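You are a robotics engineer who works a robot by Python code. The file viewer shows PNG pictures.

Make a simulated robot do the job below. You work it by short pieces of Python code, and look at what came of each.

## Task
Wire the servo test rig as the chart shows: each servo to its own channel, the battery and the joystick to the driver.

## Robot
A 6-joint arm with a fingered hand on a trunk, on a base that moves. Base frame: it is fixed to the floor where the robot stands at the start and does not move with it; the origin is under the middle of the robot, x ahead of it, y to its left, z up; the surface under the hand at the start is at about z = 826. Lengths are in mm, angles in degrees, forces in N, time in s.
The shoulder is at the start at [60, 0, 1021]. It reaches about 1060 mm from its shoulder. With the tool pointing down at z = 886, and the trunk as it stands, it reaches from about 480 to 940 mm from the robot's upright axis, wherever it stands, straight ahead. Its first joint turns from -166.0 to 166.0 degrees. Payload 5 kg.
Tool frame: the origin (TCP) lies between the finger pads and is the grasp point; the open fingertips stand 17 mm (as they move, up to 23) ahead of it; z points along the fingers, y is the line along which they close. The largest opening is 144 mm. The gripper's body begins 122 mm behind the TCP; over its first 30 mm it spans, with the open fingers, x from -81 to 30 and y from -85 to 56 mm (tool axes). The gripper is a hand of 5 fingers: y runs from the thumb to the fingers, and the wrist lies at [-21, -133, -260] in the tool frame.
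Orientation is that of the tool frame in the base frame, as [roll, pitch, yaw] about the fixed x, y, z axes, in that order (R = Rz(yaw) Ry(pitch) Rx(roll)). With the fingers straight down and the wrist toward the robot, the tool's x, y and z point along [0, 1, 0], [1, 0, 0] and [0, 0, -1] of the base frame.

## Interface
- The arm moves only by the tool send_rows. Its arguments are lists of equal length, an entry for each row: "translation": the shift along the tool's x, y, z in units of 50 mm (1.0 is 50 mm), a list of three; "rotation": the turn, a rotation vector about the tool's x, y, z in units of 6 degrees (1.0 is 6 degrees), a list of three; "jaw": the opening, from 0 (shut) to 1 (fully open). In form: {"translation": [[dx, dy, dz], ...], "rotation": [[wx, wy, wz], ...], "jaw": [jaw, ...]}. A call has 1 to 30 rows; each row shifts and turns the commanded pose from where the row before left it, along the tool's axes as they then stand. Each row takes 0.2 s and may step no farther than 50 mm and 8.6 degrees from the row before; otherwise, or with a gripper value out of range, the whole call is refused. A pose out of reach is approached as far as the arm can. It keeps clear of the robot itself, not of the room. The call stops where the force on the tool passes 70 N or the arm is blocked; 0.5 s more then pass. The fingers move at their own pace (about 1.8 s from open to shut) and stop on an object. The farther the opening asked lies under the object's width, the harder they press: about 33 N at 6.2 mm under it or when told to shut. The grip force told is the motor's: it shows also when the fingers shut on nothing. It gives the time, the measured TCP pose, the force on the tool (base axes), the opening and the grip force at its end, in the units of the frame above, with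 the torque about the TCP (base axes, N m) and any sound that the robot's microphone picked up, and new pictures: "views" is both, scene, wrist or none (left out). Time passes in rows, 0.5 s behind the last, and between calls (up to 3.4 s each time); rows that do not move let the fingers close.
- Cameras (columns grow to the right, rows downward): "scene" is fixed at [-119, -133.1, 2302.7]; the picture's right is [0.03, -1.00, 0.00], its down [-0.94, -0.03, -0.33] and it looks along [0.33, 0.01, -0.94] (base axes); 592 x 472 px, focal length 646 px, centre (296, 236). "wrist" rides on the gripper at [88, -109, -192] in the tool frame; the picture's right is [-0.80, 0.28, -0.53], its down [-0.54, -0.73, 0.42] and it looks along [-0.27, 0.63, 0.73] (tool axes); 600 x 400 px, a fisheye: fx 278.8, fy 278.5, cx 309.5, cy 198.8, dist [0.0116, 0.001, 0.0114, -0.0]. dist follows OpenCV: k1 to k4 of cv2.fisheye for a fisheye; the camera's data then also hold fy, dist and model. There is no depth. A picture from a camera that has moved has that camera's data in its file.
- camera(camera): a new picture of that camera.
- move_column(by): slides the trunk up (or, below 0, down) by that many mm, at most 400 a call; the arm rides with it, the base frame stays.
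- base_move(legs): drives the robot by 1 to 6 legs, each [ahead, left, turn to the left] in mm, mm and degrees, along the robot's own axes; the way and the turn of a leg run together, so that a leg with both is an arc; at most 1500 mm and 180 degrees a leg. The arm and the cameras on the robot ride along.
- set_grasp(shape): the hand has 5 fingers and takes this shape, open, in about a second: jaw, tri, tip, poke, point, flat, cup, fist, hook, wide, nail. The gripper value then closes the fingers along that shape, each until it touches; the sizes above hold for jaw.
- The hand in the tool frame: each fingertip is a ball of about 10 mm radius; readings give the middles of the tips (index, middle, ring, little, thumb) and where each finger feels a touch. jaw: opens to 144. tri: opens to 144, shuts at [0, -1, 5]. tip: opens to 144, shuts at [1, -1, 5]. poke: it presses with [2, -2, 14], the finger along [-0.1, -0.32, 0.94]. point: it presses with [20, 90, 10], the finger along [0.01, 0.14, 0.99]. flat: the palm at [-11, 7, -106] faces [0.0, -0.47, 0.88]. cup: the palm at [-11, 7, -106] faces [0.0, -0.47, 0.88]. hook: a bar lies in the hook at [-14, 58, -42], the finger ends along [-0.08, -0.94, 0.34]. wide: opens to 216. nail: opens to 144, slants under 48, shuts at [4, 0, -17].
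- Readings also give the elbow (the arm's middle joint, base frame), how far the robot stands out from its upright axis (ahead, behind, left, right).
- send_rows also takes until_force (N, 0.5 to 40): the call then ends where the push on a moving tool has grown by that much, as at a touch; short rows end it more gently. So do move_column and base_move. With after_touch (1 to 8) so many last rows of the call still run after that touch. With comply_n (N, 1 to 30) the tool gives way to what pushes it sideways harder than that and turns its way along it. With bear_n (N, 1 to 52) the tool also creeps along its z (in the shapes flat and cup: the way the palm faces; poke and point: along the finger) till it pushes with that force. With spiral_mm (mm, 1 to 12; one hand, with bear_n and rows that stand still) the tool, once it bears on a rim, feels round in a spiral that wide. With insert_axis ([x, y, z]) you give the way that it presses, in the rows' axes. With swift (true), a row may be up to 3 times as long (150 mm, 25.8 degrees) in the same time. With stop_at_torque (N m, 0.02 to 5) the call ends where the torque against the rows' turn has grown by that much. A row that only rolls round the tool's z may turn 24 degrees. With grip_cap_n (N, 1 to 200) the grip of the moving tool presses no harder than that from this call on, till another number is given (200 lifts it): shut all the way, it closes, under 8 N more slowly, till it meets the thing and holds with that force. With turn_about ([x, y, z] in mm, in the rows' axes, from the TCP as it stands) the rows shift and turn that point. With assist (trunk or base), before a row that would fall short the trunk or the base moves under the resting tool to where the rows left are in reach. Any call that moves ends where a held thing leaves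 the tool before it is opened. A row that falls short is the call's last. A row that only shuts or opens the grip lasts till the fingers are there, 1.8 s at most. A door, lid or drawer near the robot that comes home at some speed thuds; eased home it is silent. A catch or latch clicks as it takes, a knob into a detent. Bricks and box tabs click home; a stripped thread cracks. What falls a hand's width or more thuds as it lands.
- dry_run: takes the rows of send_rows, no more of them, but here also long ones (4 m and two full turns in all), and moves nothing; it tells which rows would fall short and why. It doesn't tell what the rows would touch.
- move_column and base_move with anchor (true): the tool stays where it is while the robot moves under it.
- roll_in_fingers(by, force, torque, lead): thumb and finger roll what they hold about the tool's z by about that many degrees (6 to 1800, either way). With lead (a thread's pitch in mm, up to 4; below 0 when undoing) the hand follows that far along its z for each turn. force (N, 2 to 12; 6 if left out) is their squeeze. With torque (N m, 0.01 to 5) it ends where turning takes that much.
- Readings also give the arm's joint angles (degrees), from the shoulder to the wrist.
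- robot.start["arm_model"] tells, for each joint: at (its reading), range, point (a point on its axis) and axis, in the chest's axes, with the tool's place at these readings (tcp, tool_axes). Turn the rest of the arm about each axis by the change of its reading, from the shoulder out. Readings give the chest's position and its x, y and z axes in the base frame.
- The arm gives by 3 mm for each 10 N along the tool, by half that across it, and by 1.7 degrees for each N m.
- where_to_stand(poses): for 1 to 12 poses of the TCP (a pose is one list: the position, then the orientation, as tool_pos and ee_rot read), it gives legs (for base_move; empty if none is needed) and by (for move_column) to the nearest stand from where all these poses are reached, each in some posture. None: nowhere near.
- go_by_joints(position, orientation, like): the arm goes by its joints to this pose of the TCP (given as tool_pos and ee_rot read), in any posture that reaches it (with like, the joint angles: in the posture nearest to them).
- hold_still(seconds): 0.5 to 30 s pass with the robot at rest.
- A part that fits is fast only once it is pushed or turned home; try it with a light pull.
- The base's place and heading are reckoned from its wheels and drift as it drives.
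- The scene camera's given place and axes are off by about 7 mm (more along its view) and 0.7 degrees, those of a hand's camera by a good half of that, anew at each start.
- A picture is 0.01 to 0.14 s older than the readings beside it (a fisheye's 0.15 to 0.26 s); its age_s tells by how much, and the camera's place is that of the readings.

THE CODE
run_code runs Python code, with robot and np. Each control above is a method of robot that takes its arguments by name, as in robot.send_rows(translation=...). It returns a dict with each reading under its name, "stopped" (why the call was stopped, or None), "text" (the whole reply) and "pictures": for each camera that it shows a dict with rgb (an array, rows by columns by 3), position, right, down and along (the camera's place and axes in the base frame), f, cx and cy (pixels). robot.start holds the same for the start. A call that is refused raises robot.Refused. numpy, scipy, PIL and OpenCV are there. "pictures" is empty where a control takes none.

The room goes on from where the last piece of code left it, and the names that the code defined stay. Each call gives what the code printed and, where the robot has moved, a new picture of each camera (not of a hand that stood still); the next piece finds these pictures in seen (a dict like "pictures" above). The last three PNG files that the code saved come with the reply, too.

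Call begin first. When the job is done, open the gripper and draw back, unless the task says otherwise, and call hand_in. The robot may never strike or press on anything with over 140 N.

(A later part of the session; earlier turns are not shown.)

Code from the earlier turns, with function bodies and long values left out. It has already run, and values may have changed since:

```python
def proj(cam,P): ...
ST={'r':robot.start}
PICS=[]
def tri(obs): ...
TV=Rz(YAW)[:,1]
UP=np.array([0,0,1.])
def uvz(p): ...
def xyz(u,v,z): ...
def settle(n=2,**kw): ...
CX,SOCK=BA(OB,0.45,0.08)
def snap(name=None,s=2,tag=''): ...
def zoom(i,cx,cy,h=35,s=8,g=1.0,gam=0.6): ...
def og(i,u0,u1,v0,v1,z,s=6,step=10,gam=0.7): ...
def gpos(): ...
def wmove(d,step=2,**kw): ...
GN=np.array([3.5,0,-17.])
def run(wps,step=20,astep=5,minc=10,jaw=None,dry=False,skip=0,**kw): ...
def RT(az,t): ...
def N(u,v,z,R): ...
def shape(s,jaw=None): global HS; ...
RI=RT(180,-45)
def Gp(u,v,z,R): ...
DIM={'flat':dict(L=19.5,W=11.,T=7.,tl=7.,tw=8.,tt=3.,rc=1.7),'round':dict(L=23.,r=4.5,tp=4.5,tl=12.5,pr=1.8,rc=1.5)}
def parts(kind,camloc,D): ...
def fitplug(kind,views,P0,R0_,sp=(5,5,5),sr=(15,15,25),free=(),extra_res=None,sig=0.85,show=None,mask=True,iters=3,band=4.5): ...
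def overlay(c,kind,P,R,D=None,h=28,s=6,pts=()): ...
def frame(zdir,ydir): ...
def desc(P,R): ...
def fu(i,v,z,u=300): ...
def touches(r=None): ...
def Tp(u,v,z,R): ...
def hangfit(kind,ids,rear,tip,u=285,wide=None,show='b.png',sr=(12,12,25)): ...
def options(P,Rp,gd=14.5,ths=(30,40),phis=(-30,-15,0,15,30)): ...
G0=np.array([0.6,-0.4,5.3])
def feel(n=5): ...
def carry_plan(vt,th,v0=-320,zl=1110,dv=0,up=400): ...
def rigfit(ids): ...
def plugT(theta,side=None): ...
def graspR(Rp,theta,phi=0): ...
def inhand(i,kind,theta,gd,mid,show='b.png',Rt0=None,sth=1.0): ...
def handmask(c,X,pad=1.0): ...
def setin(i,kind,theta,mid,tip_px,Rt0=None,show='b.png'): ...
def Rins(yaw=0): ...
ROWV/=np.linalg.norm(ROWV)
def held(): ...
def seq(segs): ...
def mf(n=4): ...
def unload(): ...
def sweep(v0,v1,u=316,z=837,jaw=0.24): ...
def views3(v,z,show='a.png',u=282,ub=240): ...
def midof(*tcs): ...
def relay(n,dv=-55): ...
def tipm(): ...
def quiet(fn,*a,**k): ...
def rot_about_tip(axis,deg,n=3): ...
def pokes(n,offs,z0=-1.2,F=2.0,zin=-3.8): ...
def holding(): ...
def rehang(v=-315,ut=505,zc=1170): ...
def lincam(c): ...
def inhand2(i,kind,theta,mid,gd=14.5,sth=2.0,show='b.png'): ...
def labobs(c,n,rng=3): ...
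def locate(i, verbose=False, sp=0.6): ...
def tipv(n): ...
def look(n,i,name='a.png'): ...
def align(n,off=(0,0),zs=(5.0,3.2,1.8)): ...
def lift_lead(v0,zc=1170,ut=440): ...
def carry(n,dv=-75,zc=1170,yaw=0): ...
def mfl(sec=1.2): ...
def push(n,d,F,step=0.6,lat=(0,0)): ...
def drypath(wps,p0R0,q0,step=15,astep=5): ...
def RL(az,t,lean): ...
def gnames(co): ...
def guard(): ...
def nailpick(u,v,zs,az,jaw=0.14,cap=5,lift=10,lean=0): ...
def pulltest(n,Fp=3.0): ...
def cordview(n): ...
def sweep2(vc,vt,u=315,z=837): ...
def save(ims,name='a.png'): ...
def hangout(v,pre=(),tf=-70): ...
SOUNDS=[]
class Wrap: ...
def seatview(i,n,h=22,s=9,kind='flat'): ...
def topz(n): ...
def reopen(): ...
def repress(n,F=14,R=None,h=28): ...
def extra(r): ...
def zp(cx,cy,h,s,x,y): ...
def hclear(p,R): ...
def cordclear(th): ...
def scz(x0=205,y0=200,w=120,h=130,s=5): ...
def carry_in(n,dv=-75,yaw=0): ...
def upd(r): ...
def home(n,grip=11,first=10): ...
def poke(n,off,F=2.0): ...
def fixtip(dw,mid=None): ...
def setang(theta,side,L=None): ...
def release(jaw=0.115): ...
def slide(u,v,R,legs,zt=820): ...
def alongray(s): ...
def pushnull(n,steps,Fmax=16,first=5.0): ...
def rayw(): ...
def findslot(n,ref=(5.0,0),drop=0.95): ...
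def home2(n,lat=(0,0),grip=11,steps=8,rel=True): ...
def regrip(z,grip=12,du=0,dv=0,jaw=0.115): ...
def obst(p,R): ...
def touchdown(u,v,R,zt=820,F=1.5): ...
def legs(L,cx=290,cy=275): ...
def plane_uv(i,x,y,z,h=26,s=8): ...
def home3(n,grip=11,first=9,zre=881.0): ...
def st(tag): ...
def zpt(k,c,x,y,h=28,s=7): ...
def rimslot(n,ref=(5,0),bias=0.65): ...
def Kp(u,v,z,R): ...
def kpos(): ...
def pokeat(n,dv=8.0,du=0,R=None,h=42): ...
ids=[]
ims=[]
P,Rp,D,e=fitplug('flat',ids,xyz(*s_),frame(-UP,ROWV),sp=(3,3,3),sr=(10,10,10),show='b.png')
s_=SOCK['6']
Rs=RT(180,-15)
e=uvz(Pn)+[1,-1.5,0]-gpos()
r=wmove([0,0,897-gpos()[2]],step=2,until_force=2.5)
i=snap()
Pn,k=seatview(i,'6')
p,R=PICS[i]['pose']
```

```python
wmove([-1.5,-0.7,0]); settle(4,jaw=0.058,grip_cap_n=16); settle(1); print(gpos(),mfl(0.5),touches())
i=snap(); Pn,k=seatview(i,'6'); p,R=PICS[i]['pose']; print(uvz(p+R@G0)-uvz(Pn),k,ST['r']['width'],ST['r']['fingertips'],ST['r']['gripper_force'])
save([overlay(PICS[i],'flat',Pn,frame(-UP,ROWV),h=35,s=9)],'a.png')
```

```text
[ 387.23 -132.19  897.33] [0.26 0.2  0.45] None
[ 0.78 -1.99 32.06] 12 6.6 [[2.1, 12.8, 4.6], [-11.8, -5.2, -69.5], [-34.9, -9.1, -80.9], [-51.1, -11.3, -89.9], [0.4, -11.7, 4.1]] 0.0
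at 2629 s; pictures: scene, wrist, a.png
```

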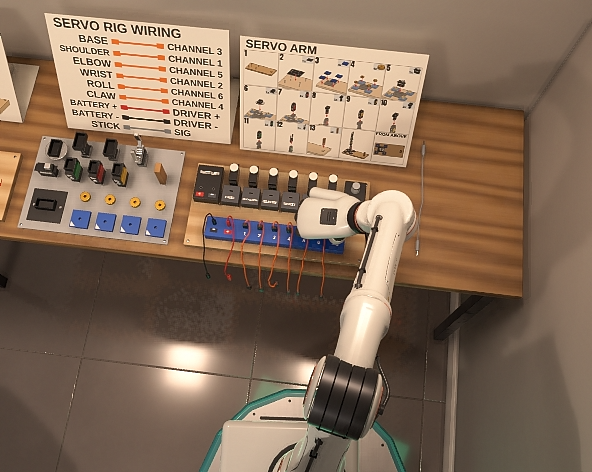

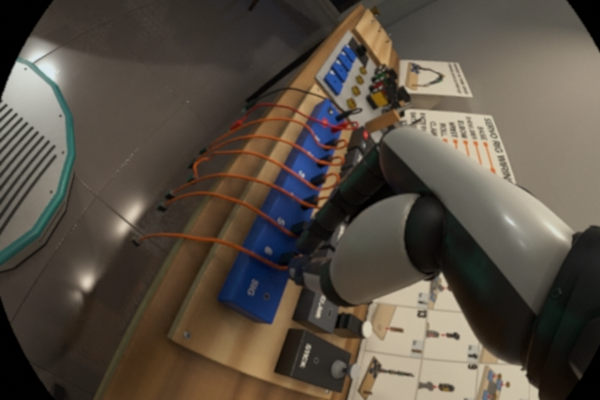

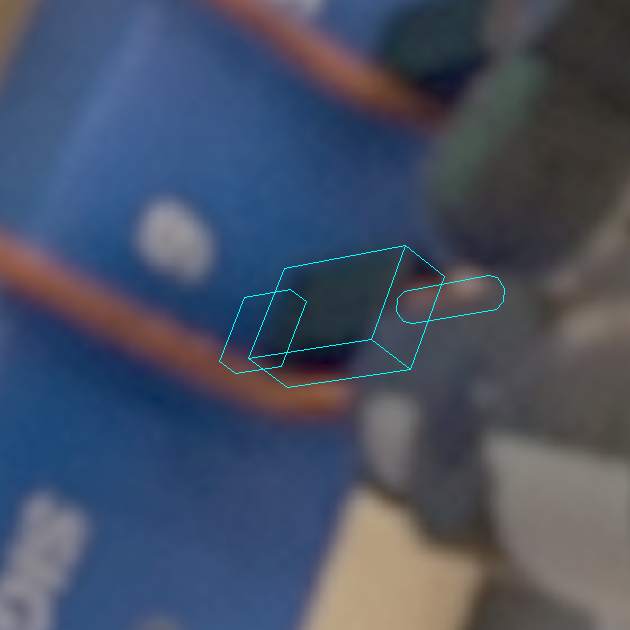

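```python
k0=len(SOUNDS)
wmove([0,1.0,0]); r=wmove([0,0,-10],step=1,until_force=3); print(r['stopped']); st('touch'); print(ST['r']['fingertips'],ST['r']['width'])
i=snap(); Pn,k=seatview(i,'6'); p,R=PICS[i]['pose']; print(uvz(p+R@G0)-uvz(Pn),k)
save([overlay(PICS[i],'flat',Pn,frame(-UP,ROWV),h=35,s=9)],'a.png')
```

```text
>> stopped in row 1: the held thing left the tool; the commanded pose is now the measured one
  >> stopped in row 10: force
stopped in row 10: the force on the tool changed by as much as was asked; the commanded pose now lies on the row's line, as far along as the tool got
touch [ 386.76 -131.43  887.93] [0.06 0.01 2.19] [1.7, 4.6, 8.3] [0.9, -6.0, 8.4] []
[[1.3, 13.5, 5.9], [-12.8, -4.6, -77.4], [-35.4, -8.1, -88.3], [-52.1, -11.1, -96.7], [0.1, -14.4, 4.4]] 8.2
[ 0.26 -2.38 24.94] 10
at 2633 s; pictures: scene, wrist, a.png
```

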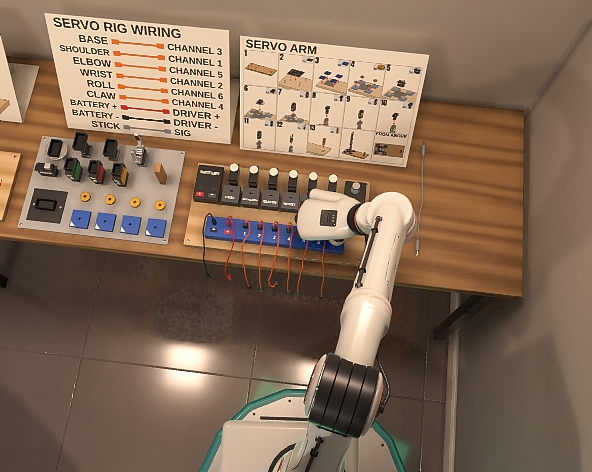

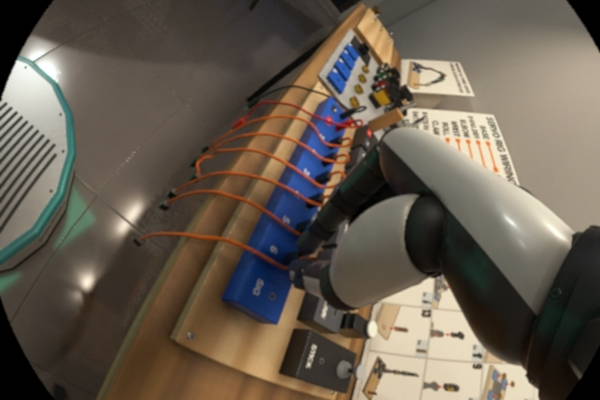

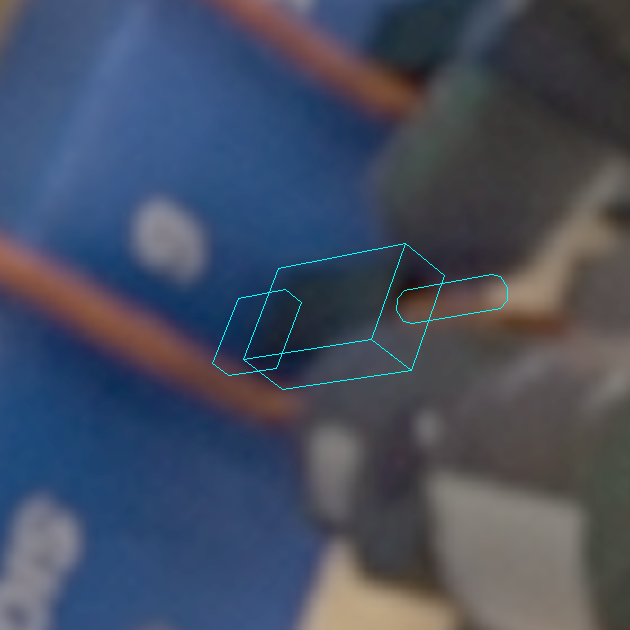

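```python
r=wmove([0,0.5,-8],step=1,until_force=18); print(r['stopped']); st('push'); print(ST['r']['fingertips'],ST['r']['width'],ST['r']['gripper_force'])
i=snap(); Pn,k=seatview(i,'6'); p,R=PICS[i]['pose']; print(uvz(p+R@G0)-uvz(Pn),k)
save([overlay(PICS[i],'flat',Pn,frame(-UP,ROWV),h=35,s=9)],'a.png')
```

```text
>> heard: snap
None
push [ 387.41 -131.77  881.43] [ 0.05 -0.2   7.96] [0.9, 6.1, 6.4] [-0.9, -5.6, 4.3] [(2635.2, 'heard: snap')]
[[1.8, 13.4, 6.3], [-11.4, -4.1, -80.3], [-36.4, -6.6, -89.3], [-52.2, -9.1, -98.3], [-1.3, -13.8, 4.0]] 7.3 4.2
[ 1.36 -0.84 16.55] 10
at 2636 s; pictures: scene, wrist, a.png
```

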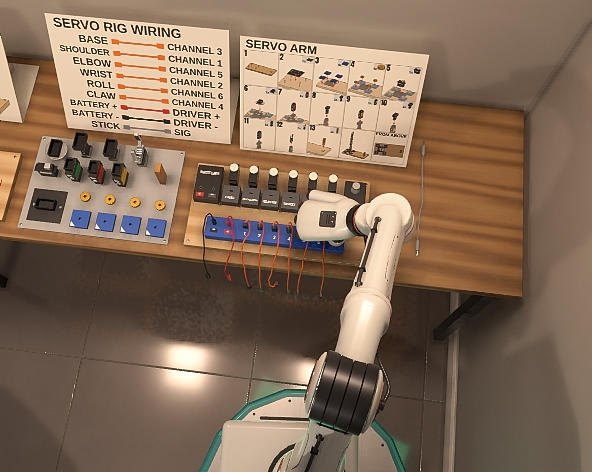

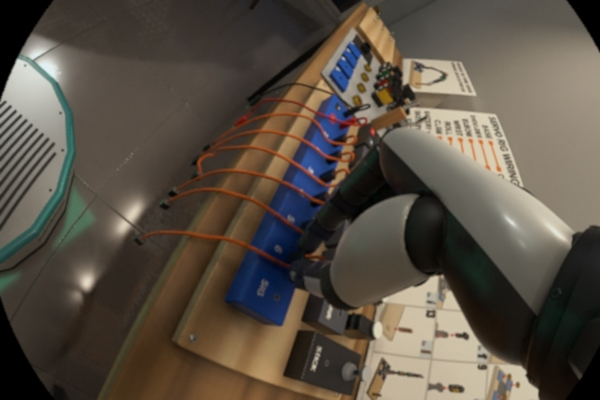

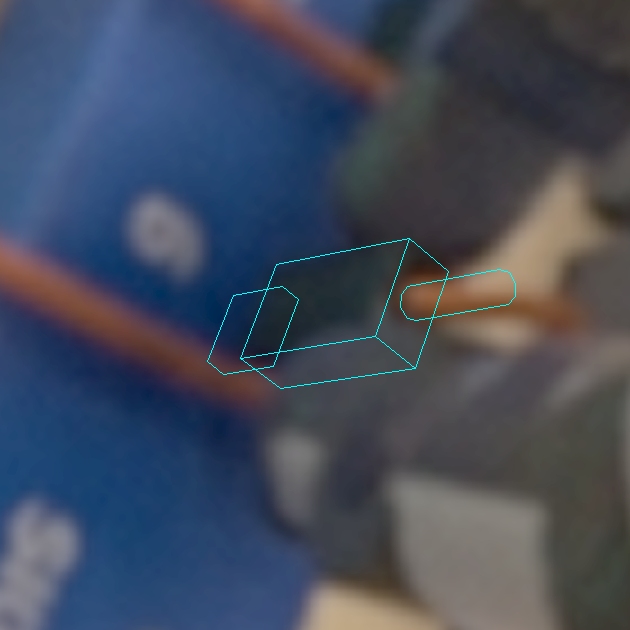

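```python
unload(); settle(4,jaw=0.13); r=wmove([-3,0,25],step=3,until_force=3); print(r['stopped'],touches()); r=wmove([-10,0,25],step=5,until_force=3); print(SOUNDS[k0:])
i=cordview('6')
ims=[]
for n_ in '123456':
    Pn,k=seatview(i,n_); ims.append(overlay(PICS[i],'flat',Pn,frame(-UP,ROWV),h=16,s=9))
save(ims,'b.png')
```

```text
None None
[(2635.2, 'heard: snap')]
at 2646 s; pictures: scene, wrist, a.png, b.png
```

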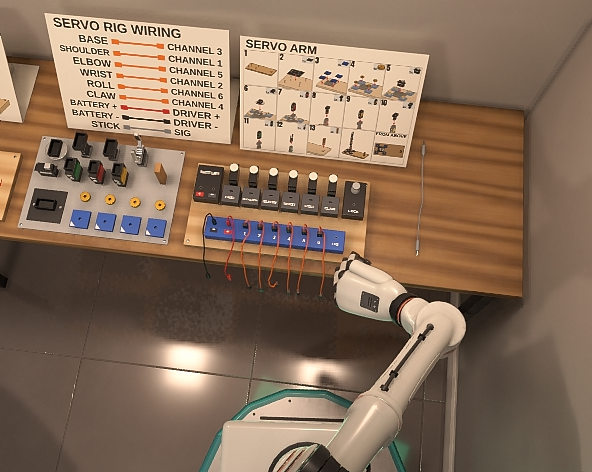

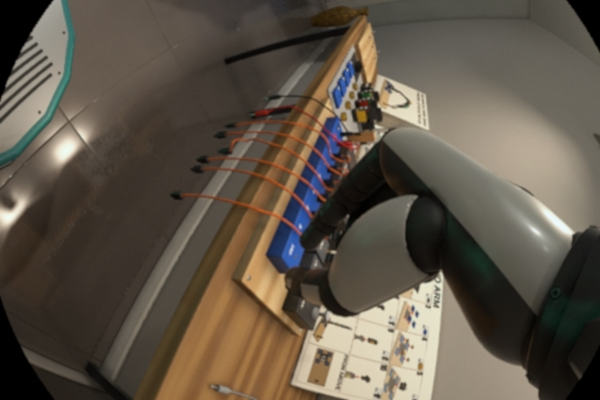

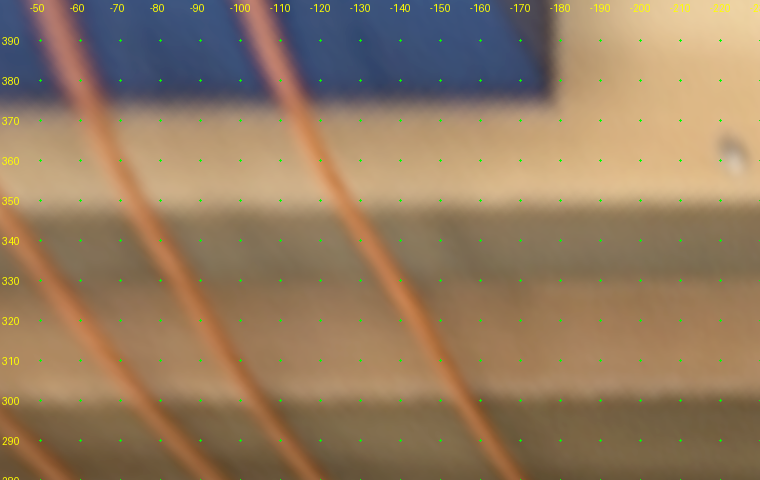

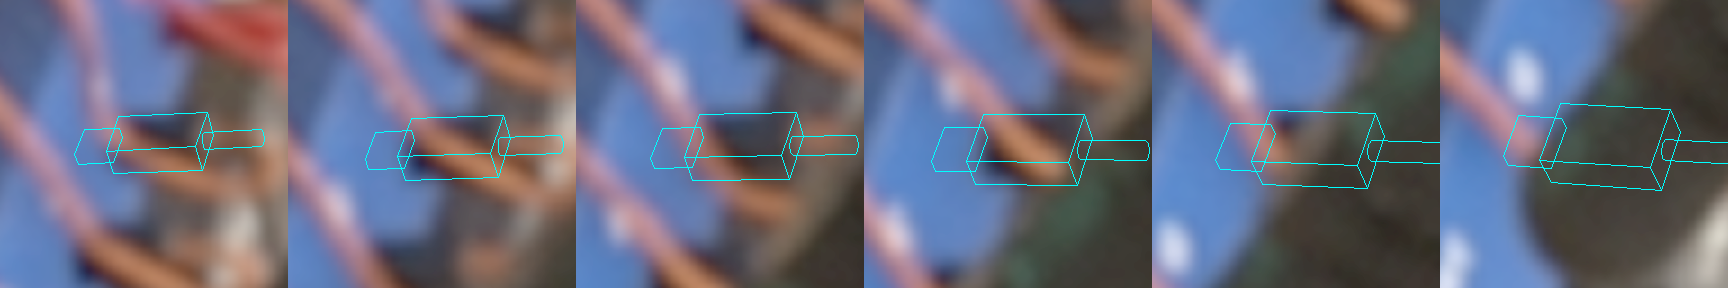

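```python
ims=[]
run([Gp(310,-170,960,RT(180,-40))],minc=3)
for n_ in '654321':
    s_=SOCK[n_]; run([Gp(352,s_[1]+60,938,RT(180,-42))],minc=3); settle(2); i=snap()
    Pn,k=seatview(i,n_); c=np.round(proj(PICS[i],Pn+[0,0,6])).astype(int); ims.append(np.vstack([overlay(PICS[i],'flat',Pn,frame(-UP,ROWV),h=16,s=10),zoom(i,c[0],c[1],16,10)]))
save(ims[::-1],'b.png')
```

```text
at 2657 s; pictures: scene, wrist, b.png
```

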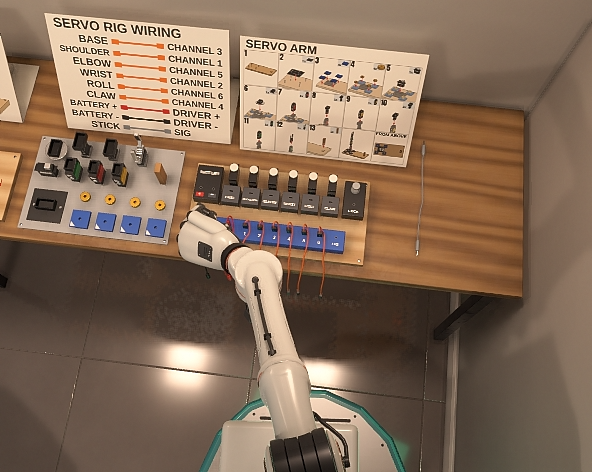

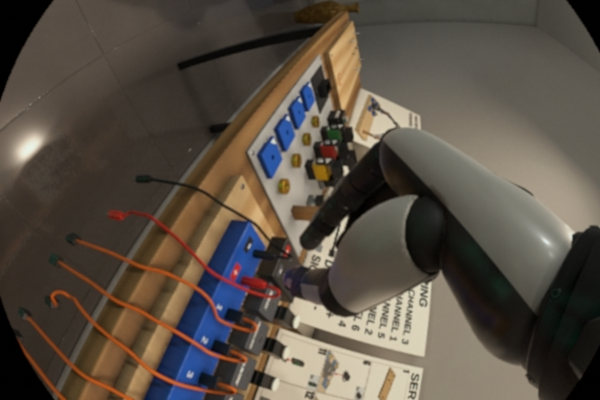

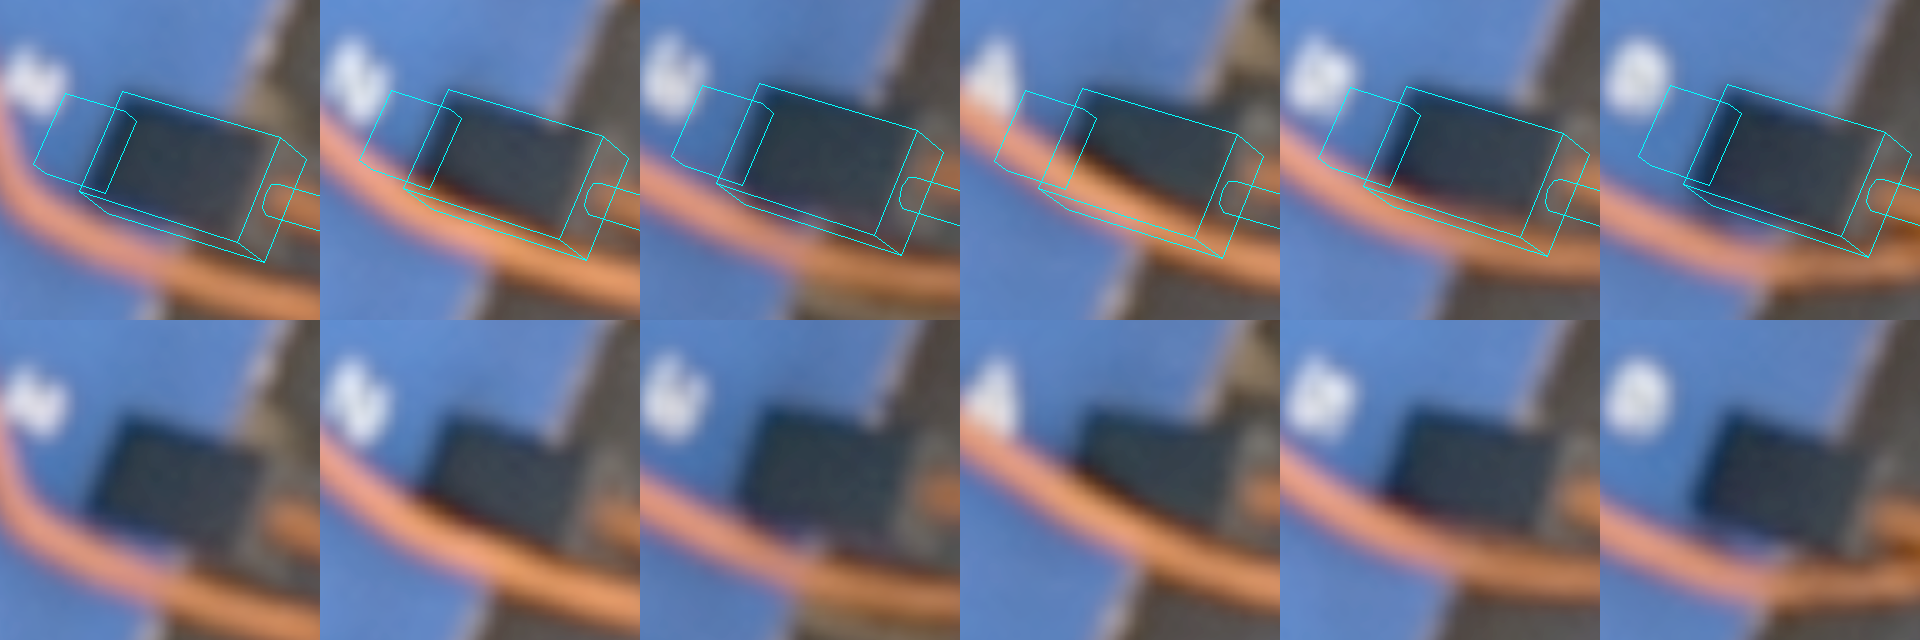

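```python
def over(n,jaw=0.115,tilt=-15,z=897,dv=-0.5,az=180):
    s_=SOCK[n]; Rs=RT(az,tilt)
    run([Gp(s_[0]-5,s_[1],950,RT(az,tilt-10)),Gp(s_[0]+1,s_[1]-1,930,Rs)],minc=3,jaw=jaw); settle(2)
    i=snap(); Pn,k=seatview(i,n); e=uvz(Pn)+[0,dv,0]-gpos(); e[2]=0; print(e); wmove(e*0.8); settle(1)
    r=wmove([0,0,z-gpos()[2]],step=2,until_force=2.5); settle(2); print(r['stopped'],gpos(),mfl(0.5),touches())
    return rel(n)
def rel(n,kind='flat',name='a.png'):
    i=snap(); Pn,k=seatview(i,n); p,R=PICS[i]['pose']; d=uvz(p+R@G0)-uvz(Pn); print('rel',d,k,'w',ST['r']['width'])
    save([overlay(PICS[i],kind,Pn,frame(-UP,ROWV),h=35,s=9)],name); return d
d=over('2')
```

```text
[-2.58 -0.63  0.  ]
None [386.67  10.38 897.53] [-0.09 -0.16  0.4 ] None
rel [ 0.57  0.37 32.69] 4 w 18.0
at 2666 s; pictures: scene, wrist, a.png
```

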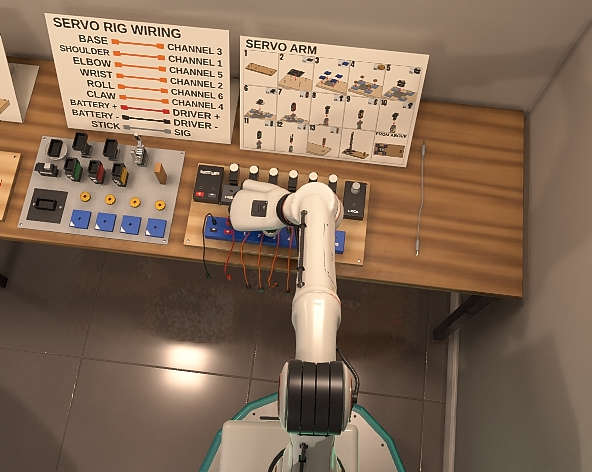

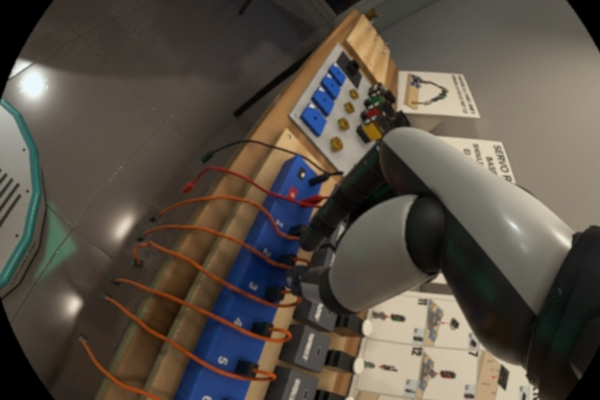

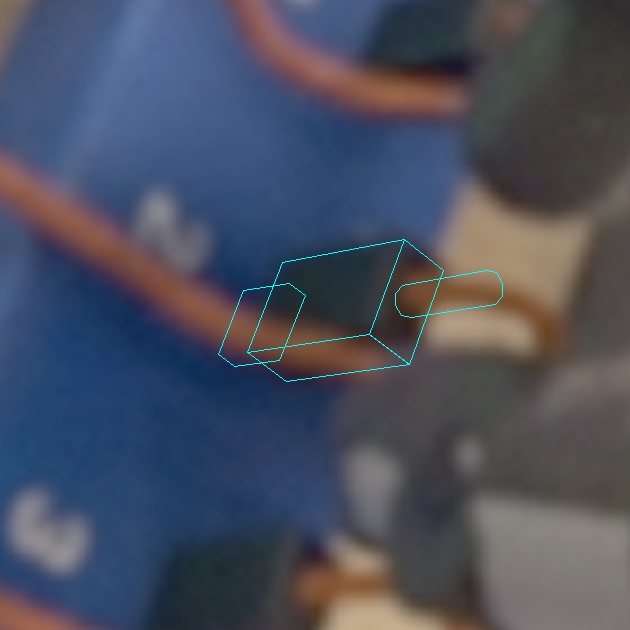

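```python
k0=len(SOUNDS)
wmove([-0.5,-1.0,0]); settle(4,jaw=0.058,grip_cap_n=16); settle(1); st('closed'); rel('2',name='b.png')
r=wmove([0,0,-11],step=1,until_force=3); st('touch'); rel('2',name='c.png')
r=wmove([0,0,-7],step=1,until_force=14); st('push'); rel('2')
```

```text
closed [385.74   8.48 897.83] [-0.11 -0.18  0.65] None None []
rel [ 0.67 -0.7  32.85] 4 w 1.4
  >> stopped in row 8: force
touch [385.73   9.69 892.83] [-0.18  0.81  1.64] [3.8, 6.9, 12.0] None []
rel [ 0.52 -0.52 28.69] 4 w 1.4
push [386.64   9.79 890.83] [-0.35  1.37 11.47] [4.1, 6.1, 11.9] [3.8, -6.1, 11.9] []
rel [ 0.75  0.14 26.7 ] 4 w 1.8
at 2676 s; pictures: scene, wrist, b.png, c.png, a.png
```

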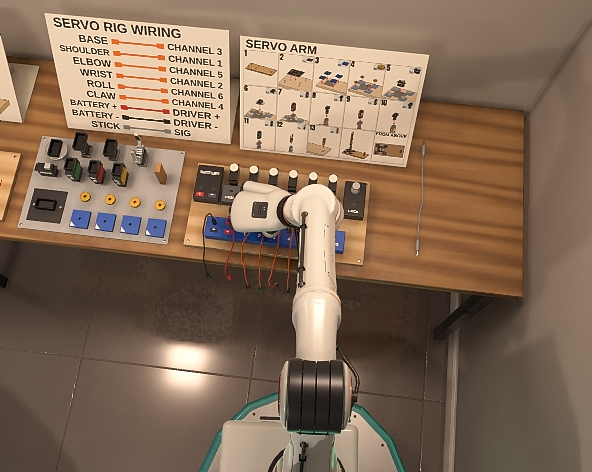

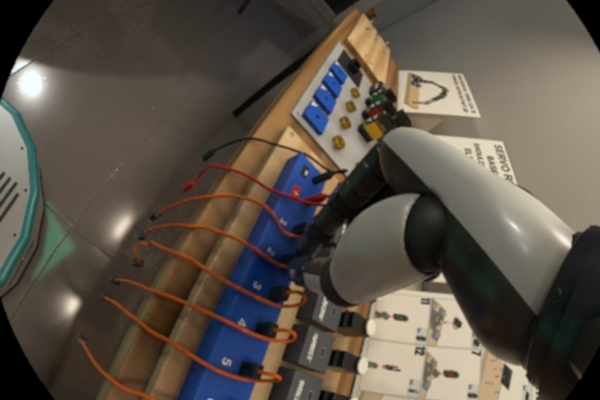

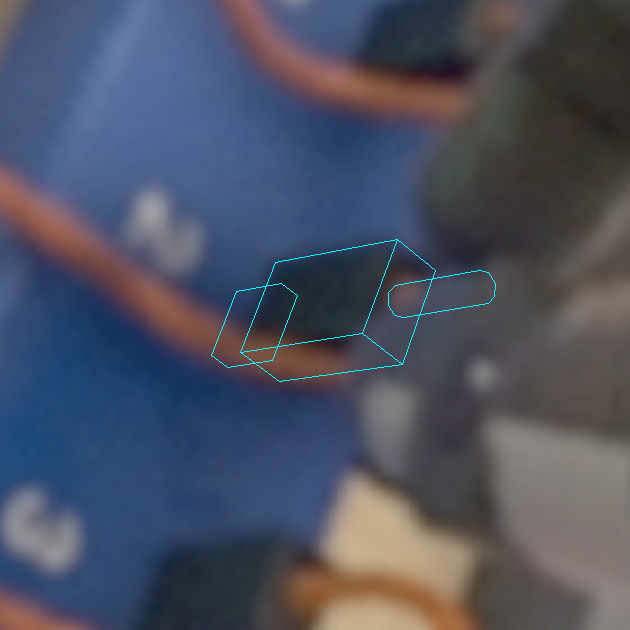

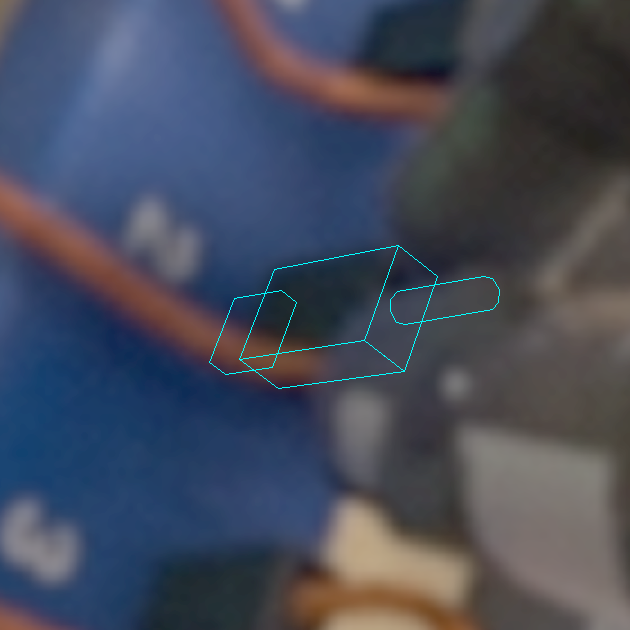

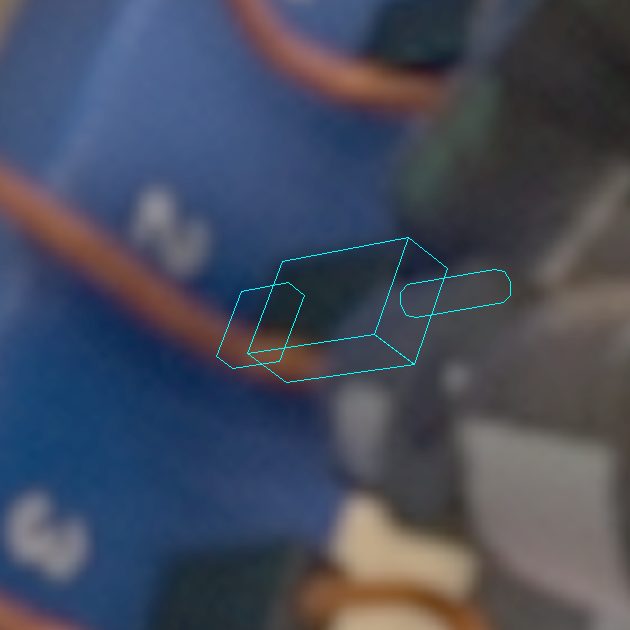

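```python
r=wmove([0,0,-3],step=1,until_force=7); st('push2'); rel('2',name='b.png')
wmove([0,0,5],step=1.5); st('off'); settle(4,jaw=0.12); st('open')
r=wmove([-2,0,25],step=3,until_force=3); print(r['stopped'],touches()); r=wmove([-10,0,25],step=5,until_force=3); print(SOUNDS[k0:]); rel('2')
```

```text
push2 [387.27  10.64 889.03] [-0.97  2.1  15.32] [2.7, 4.4, 10.3] [1.4, -6.9, 10.8] []
rel [ 1.44  0.76 25.68] 4 w 2.0
off [386.27  10.45 889.93] [-0.24  1.43  7.44] [3.6, 4.7, 11.3] [1.4, -6.6, 11.9] []
open [386.66  10.48 891.13] [-0.01 -0.    0.29] None None []
None None
[]
rel [-11.68  -0.33  72.52] 5 w 16.5
at 2686 s; pictures: scene, wrist, b.png, a.png
```

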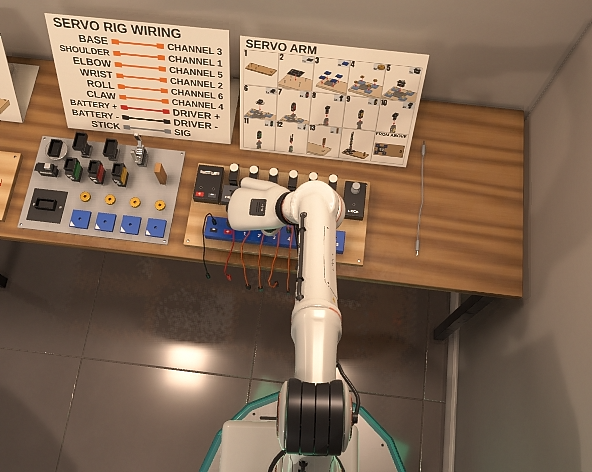

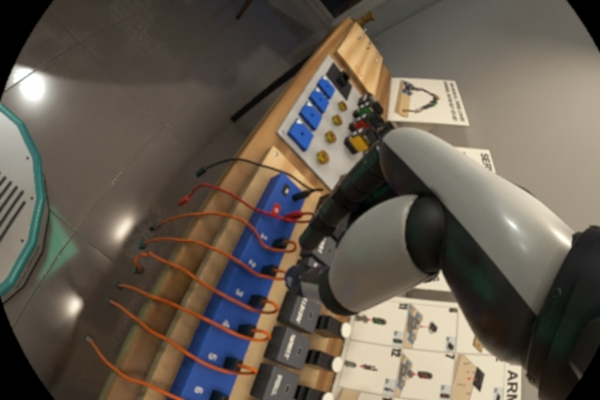

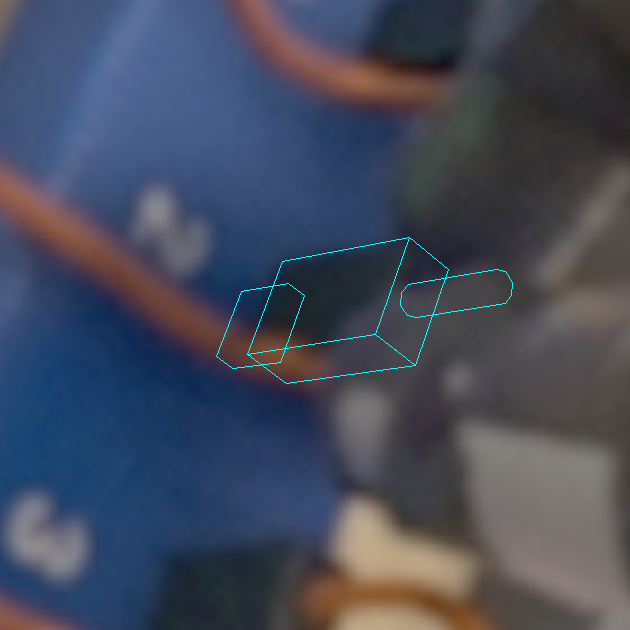

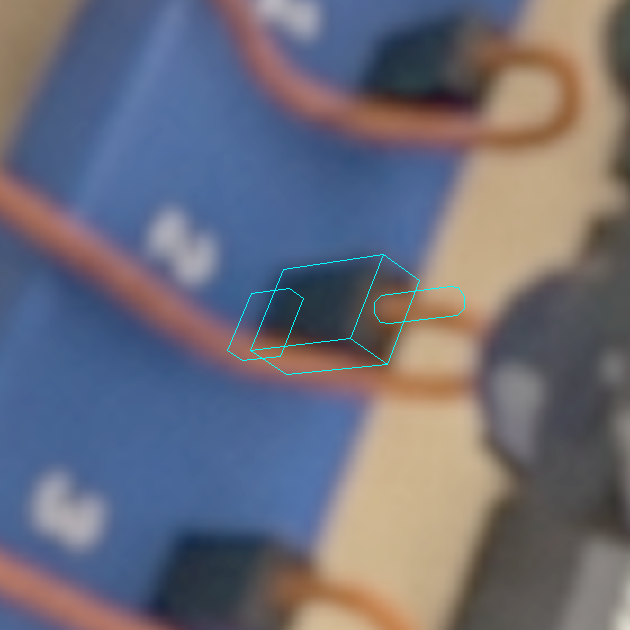

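```python
run([Gp(380,0,985,RT(180,-15)),Gp(400,-365,960,RT(180,-5))],step=30,minc=5); shape('nail',0.2); robot_cap=settle(1,grip_cap_n=7)
ids=[]
for w in [N(400,-385,880,RT(180,0)),N(425,-340,870,RT(180,0))]:
    run([w],minc=3); settle(2); ids.append(snap())
save([og(i,360,460,-400,-330,824,7) for i in ids],'a.png')
```

```text
at 2698 s; pictures: scene, wrist, a.png
```

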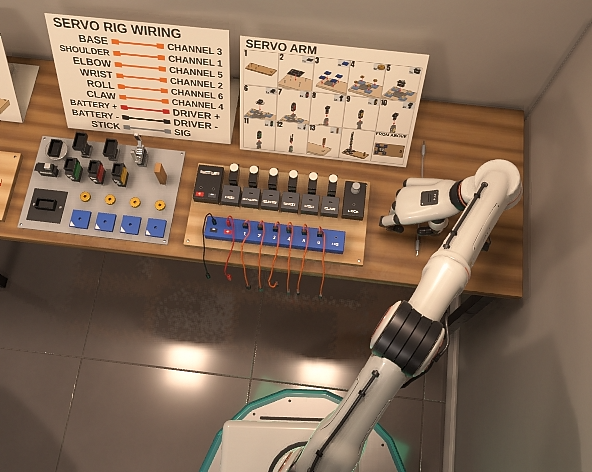

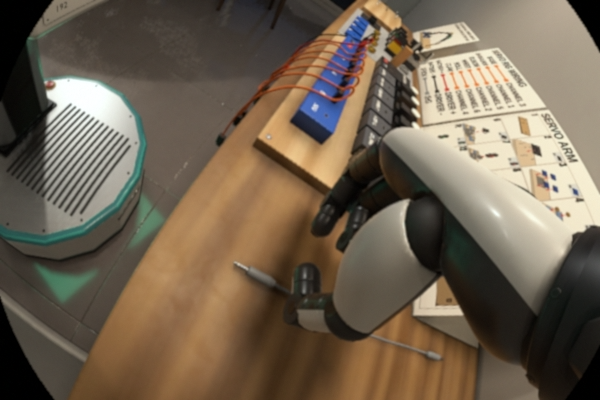

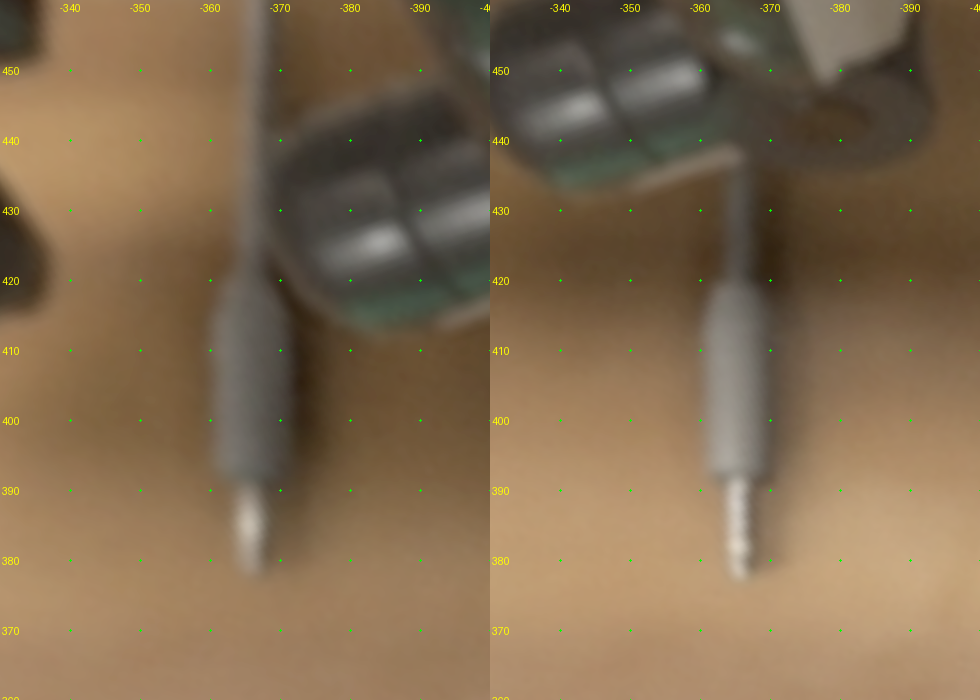

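```python
DIM['jack']=dict(L=23.5,r=4.5,tp=4.5,tl=14.0,pr=1.75,rc=1.5)
nailpick(405,-365.5,820,180,jaw=0.14,lift=6)
```

```text
  >> stopped in row 12: force
down [ 405.63 -364.67  830.6 ]
touch [[3.2, 3.0, -11.0], None, None, None, [2.0, -4.0, -11.9]] w 2.6 g 5.4
at 2708 s; pictures: scene, wrist, a.png
```

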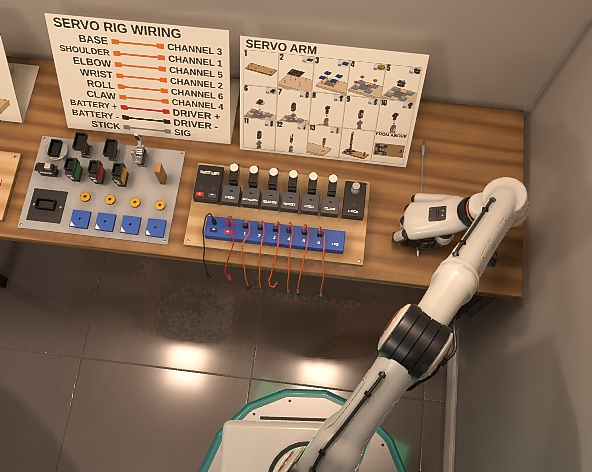

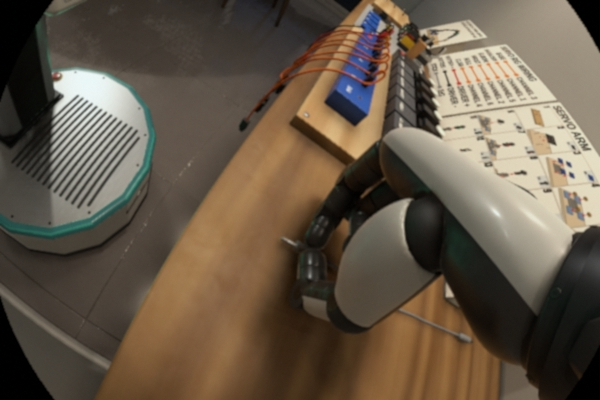

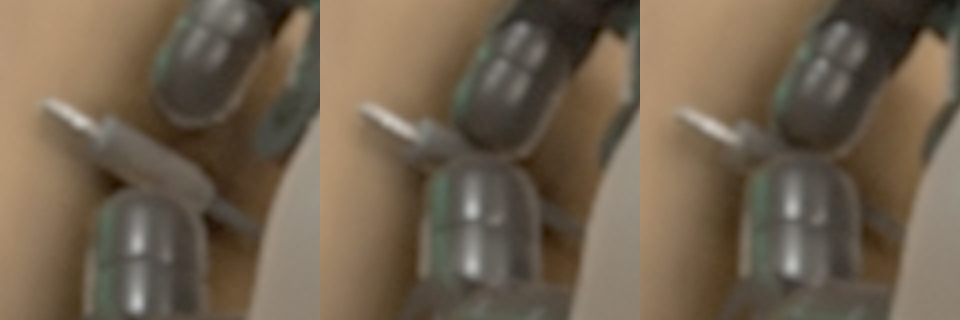

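```python
parts0=parts
def parts(kind,camloc,D): return parts0('flat' if kind=='flat' else 'round',camloc,D)
ia=hangout(-335,pre=[N(370,-352,838,RT(180,0))],tf=-62)
ids=views3(-335,775,u=285)
```

```text
[[1.8, 1.9, -10.2], None, None, None, [0.8, -3.8, -11.6]]
at 2731 s; pictures: scene, wrist, a.png
```

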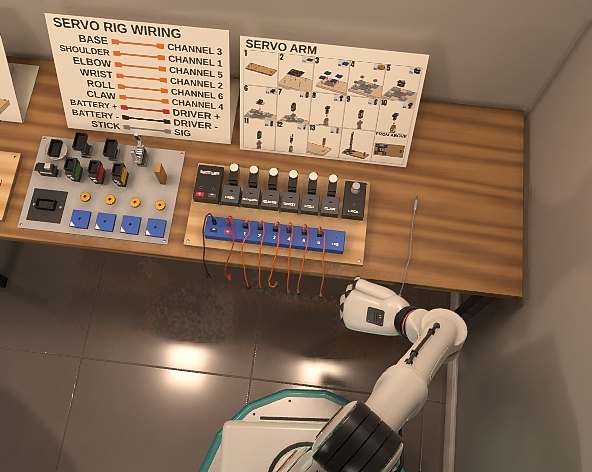

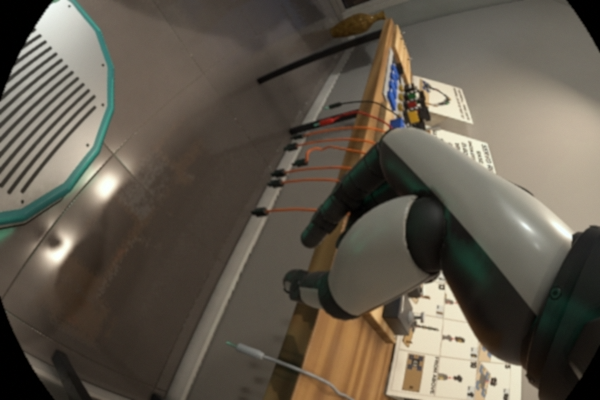

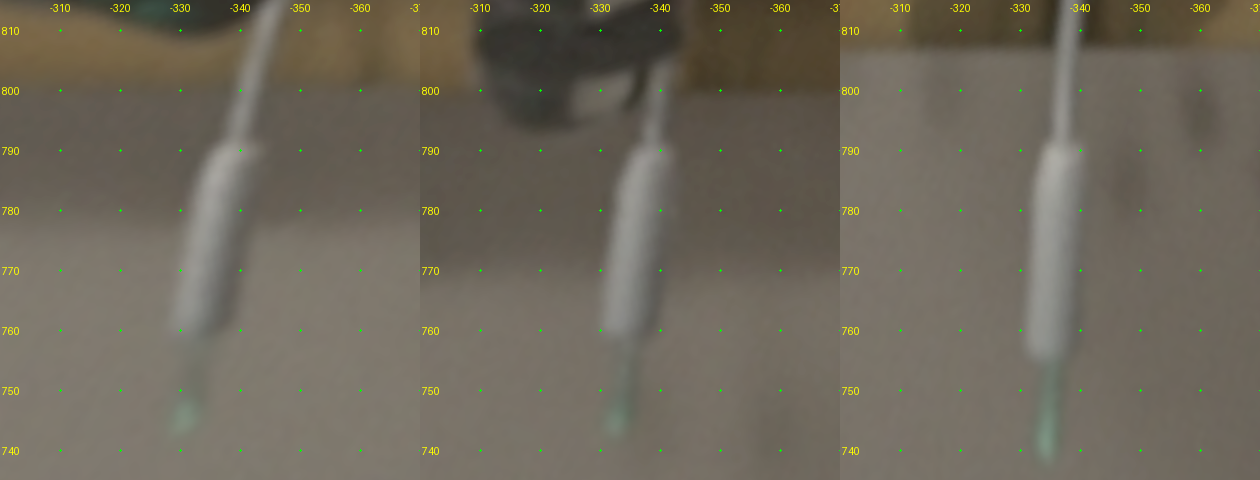

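```python
P,Rp=hangfit('jack',ids,[(-340,791),(-338.5,791),(-337,791.5)],[(-330.5,742.5),(-332.7,742),(-334.3,738.5)],u=285)
P2,Rp2,D,e=fitplug('jack',ids,P,Rp,free=('L','r','tl'),iters=2); print(D,desc(P2,Rp2),e)
options(P,Rp,ths=(30,40),phis=(-15,0,15))
```

```text
rear [ 289.43 -336.76  788.6 ] [0.3, 0.3, 0.6] tip [ 277.12 -335.65  747.37] [0.4, 0.3, 0.4] len 43.03808571509658
front [ 277.77 -334.27  763.99] axis [-0.42  0.08 -0.91] wide [ 0.7   0.67 -0.26] err 8.8
{'L': np.float64(23.04308272757195), 'r': np.float64(2.823290812252372), 'tp': 4.5, 'tl': np.float64(13.256709182332209), 'pr': 1.75, 'rc': 1.5} front [ 277.72 -334.79  764.92] axis [-0.43  0.05 -0.9 ] wide [ 0.77  0.54 -0.34] 5.955472046746778
30 -15 z [ 0.05 -0.14 -0.99] q [  39.   20.  121. -117.  -51.   64.] e 0 0 (-12, 10) (158, 18)
30 0 z [-0.02 -0.25 -0.97] q [  34.   15.  127. -122.  -34.   74.] e 0 0 (-12, 10) (207, 18)
30 15 z [-0.11 -0.34 -0.93] q [  28.   12.  130. -143.  -18.  101.] e 0 0 (-12, 3) (257, 18)
40 -15 z [ 0.2  -0.23 -0.95] q [  40.   15.  129. -106.  -43.   43.] e 0 0 (-12, 10) (180, 18)
40 0 z [ 0.11 -0.37 -0.92] q [  33.   11.  134. -106.  -24.   47.] e 0 0 (-12, 10) (237, 18)
40 15 z [-0.01 -0.48 -0.88] q [  24.    9.  136. -137.   -4.   83.] e 0 0 (-12, 3) (283, 1)
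at 2731 s; pictures: b.png
```

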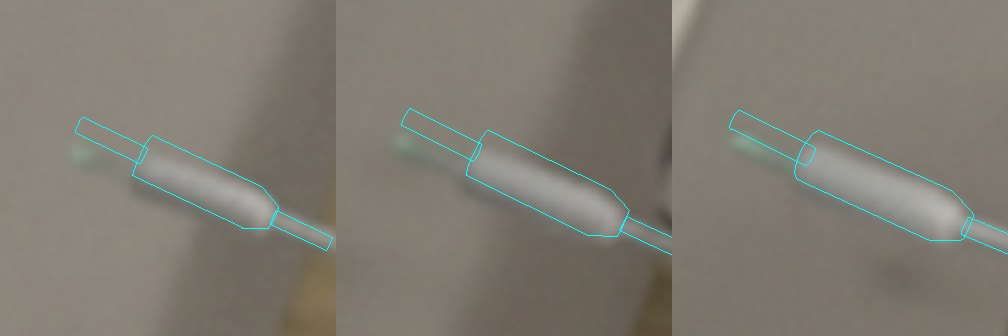

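```python
def hangtri(kind,ids,rear,tip,u=285,wide=None,show='b.png'):
    A_,e1=tri([fu(i,*p,u) for i,p in zip(ids,rear) if p]); B_,e2=tri([fu(i,*p,u) for i,p in zip(ids,tip) if p])
    ax=(B_-A_)/np.linalg.norm(B_-A_); D=DIM[kind]; Lt=D['L']+D.get('tp',0)+D['tl']; P0=(A_+B_)/2+ax*(Lt/2-D['tl']); Rp=frame(ax,TV if wide is None else wide)
    print(desc(P0,Rp),e1,e2,'len %.1f'%np.linalg.norm(B_-A_)); save([overlay(PICS[i],kind,P0,Rp) for i in ids],show); return P0,Rp
P,Rp=hangtri('jack',ids,[(-340,791),(-338.5,791),(-337,791.5)],[(-330.5,742.5),(-332.7,742),(-334.3,738.5)],u=285)
options(P,Rp,ths=(35,40,45,50,55),phis=(0,))
```

```text
front [ 281.27 -336.02  761.28] axis [-0.29  0.03 -0.96] wide [0.01 1.   0.02] [0.3, 0.3, 0.6] [0.4, 0.3, 0.4] len 43.0
35 0 z [ 0.32  0.09 -0.94] q [  47.   30.  112. -109.  -79.   38.] e 0 0 (6, 10) (81, 18)
40 0 z [ 0.4   0.09 -0.91] q [  48.   29.  115. -105.  -78.   30.] e 0 0 (10, 10) (81, 18)
45 0 z [ 0.48  0.09 -0.87] q [  50.   28.  118. -102.  -77.   22.] e 0 0 (14, 10) (82, 18)
50 0 z [ 0.55  0.09 -0.83] q [ 52.  28. 120. -98. -77.  14.] e 0 0 (17, 1) (82, 18)
55 0 z [ 0.62  0.08 -0.78] q [ 53.  29. 122. -94. -78.   6.] e 0 0 (17, 1) (83, 18)
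at 2731 s; pictures: b.png
```

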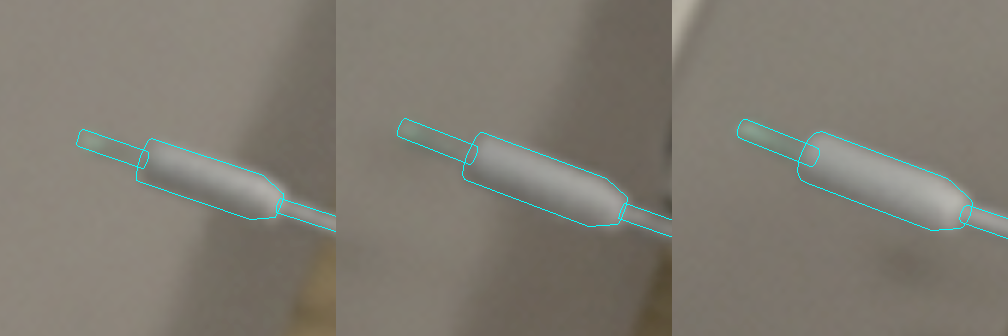

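```python
def approach2(kind,P,Rp,th,ph=0,gd=14.5,jaw=0.17,back=28,show='a.png'):
    R=graspR(Rp,th,ph); g=P-Rp[:,2]*gd; p=g-R@G0
    n=R[:,2]-Rp[:,2]*(R[:,2]@Rp[:,2]); n/=np.linalg.norm(n); dirv=n+0.4*Rp[:,2]; dirv/=np.linalg.norm(dirv)
    run([(p-dirv*back,R)],jaw=jaw,minc=3); settle(2); ia=snap()
    run([(p-dirv*3,R)],step=5,minc=0); settle(2); run([(p,R)],step=3,minc=0); settle(3); ib=snap()
    p,R=PICS[ib]['pose']; print('off',R.T@(g-p)-G0,touches())
    save([overlay(PICS[i],kind,P,Rp,h=30,s=8) for i in (ia,ib)],show); return ia,ib
run([Gp(235,-300,830,RT(180,-30))],minc=5)
ia,ib=approach2('jack',P,Rp,45,gd=15)
```

```text
off [-0.11  0.32 -0.11] None
at 2737 s; pictures: scene, wrist, a.png
```

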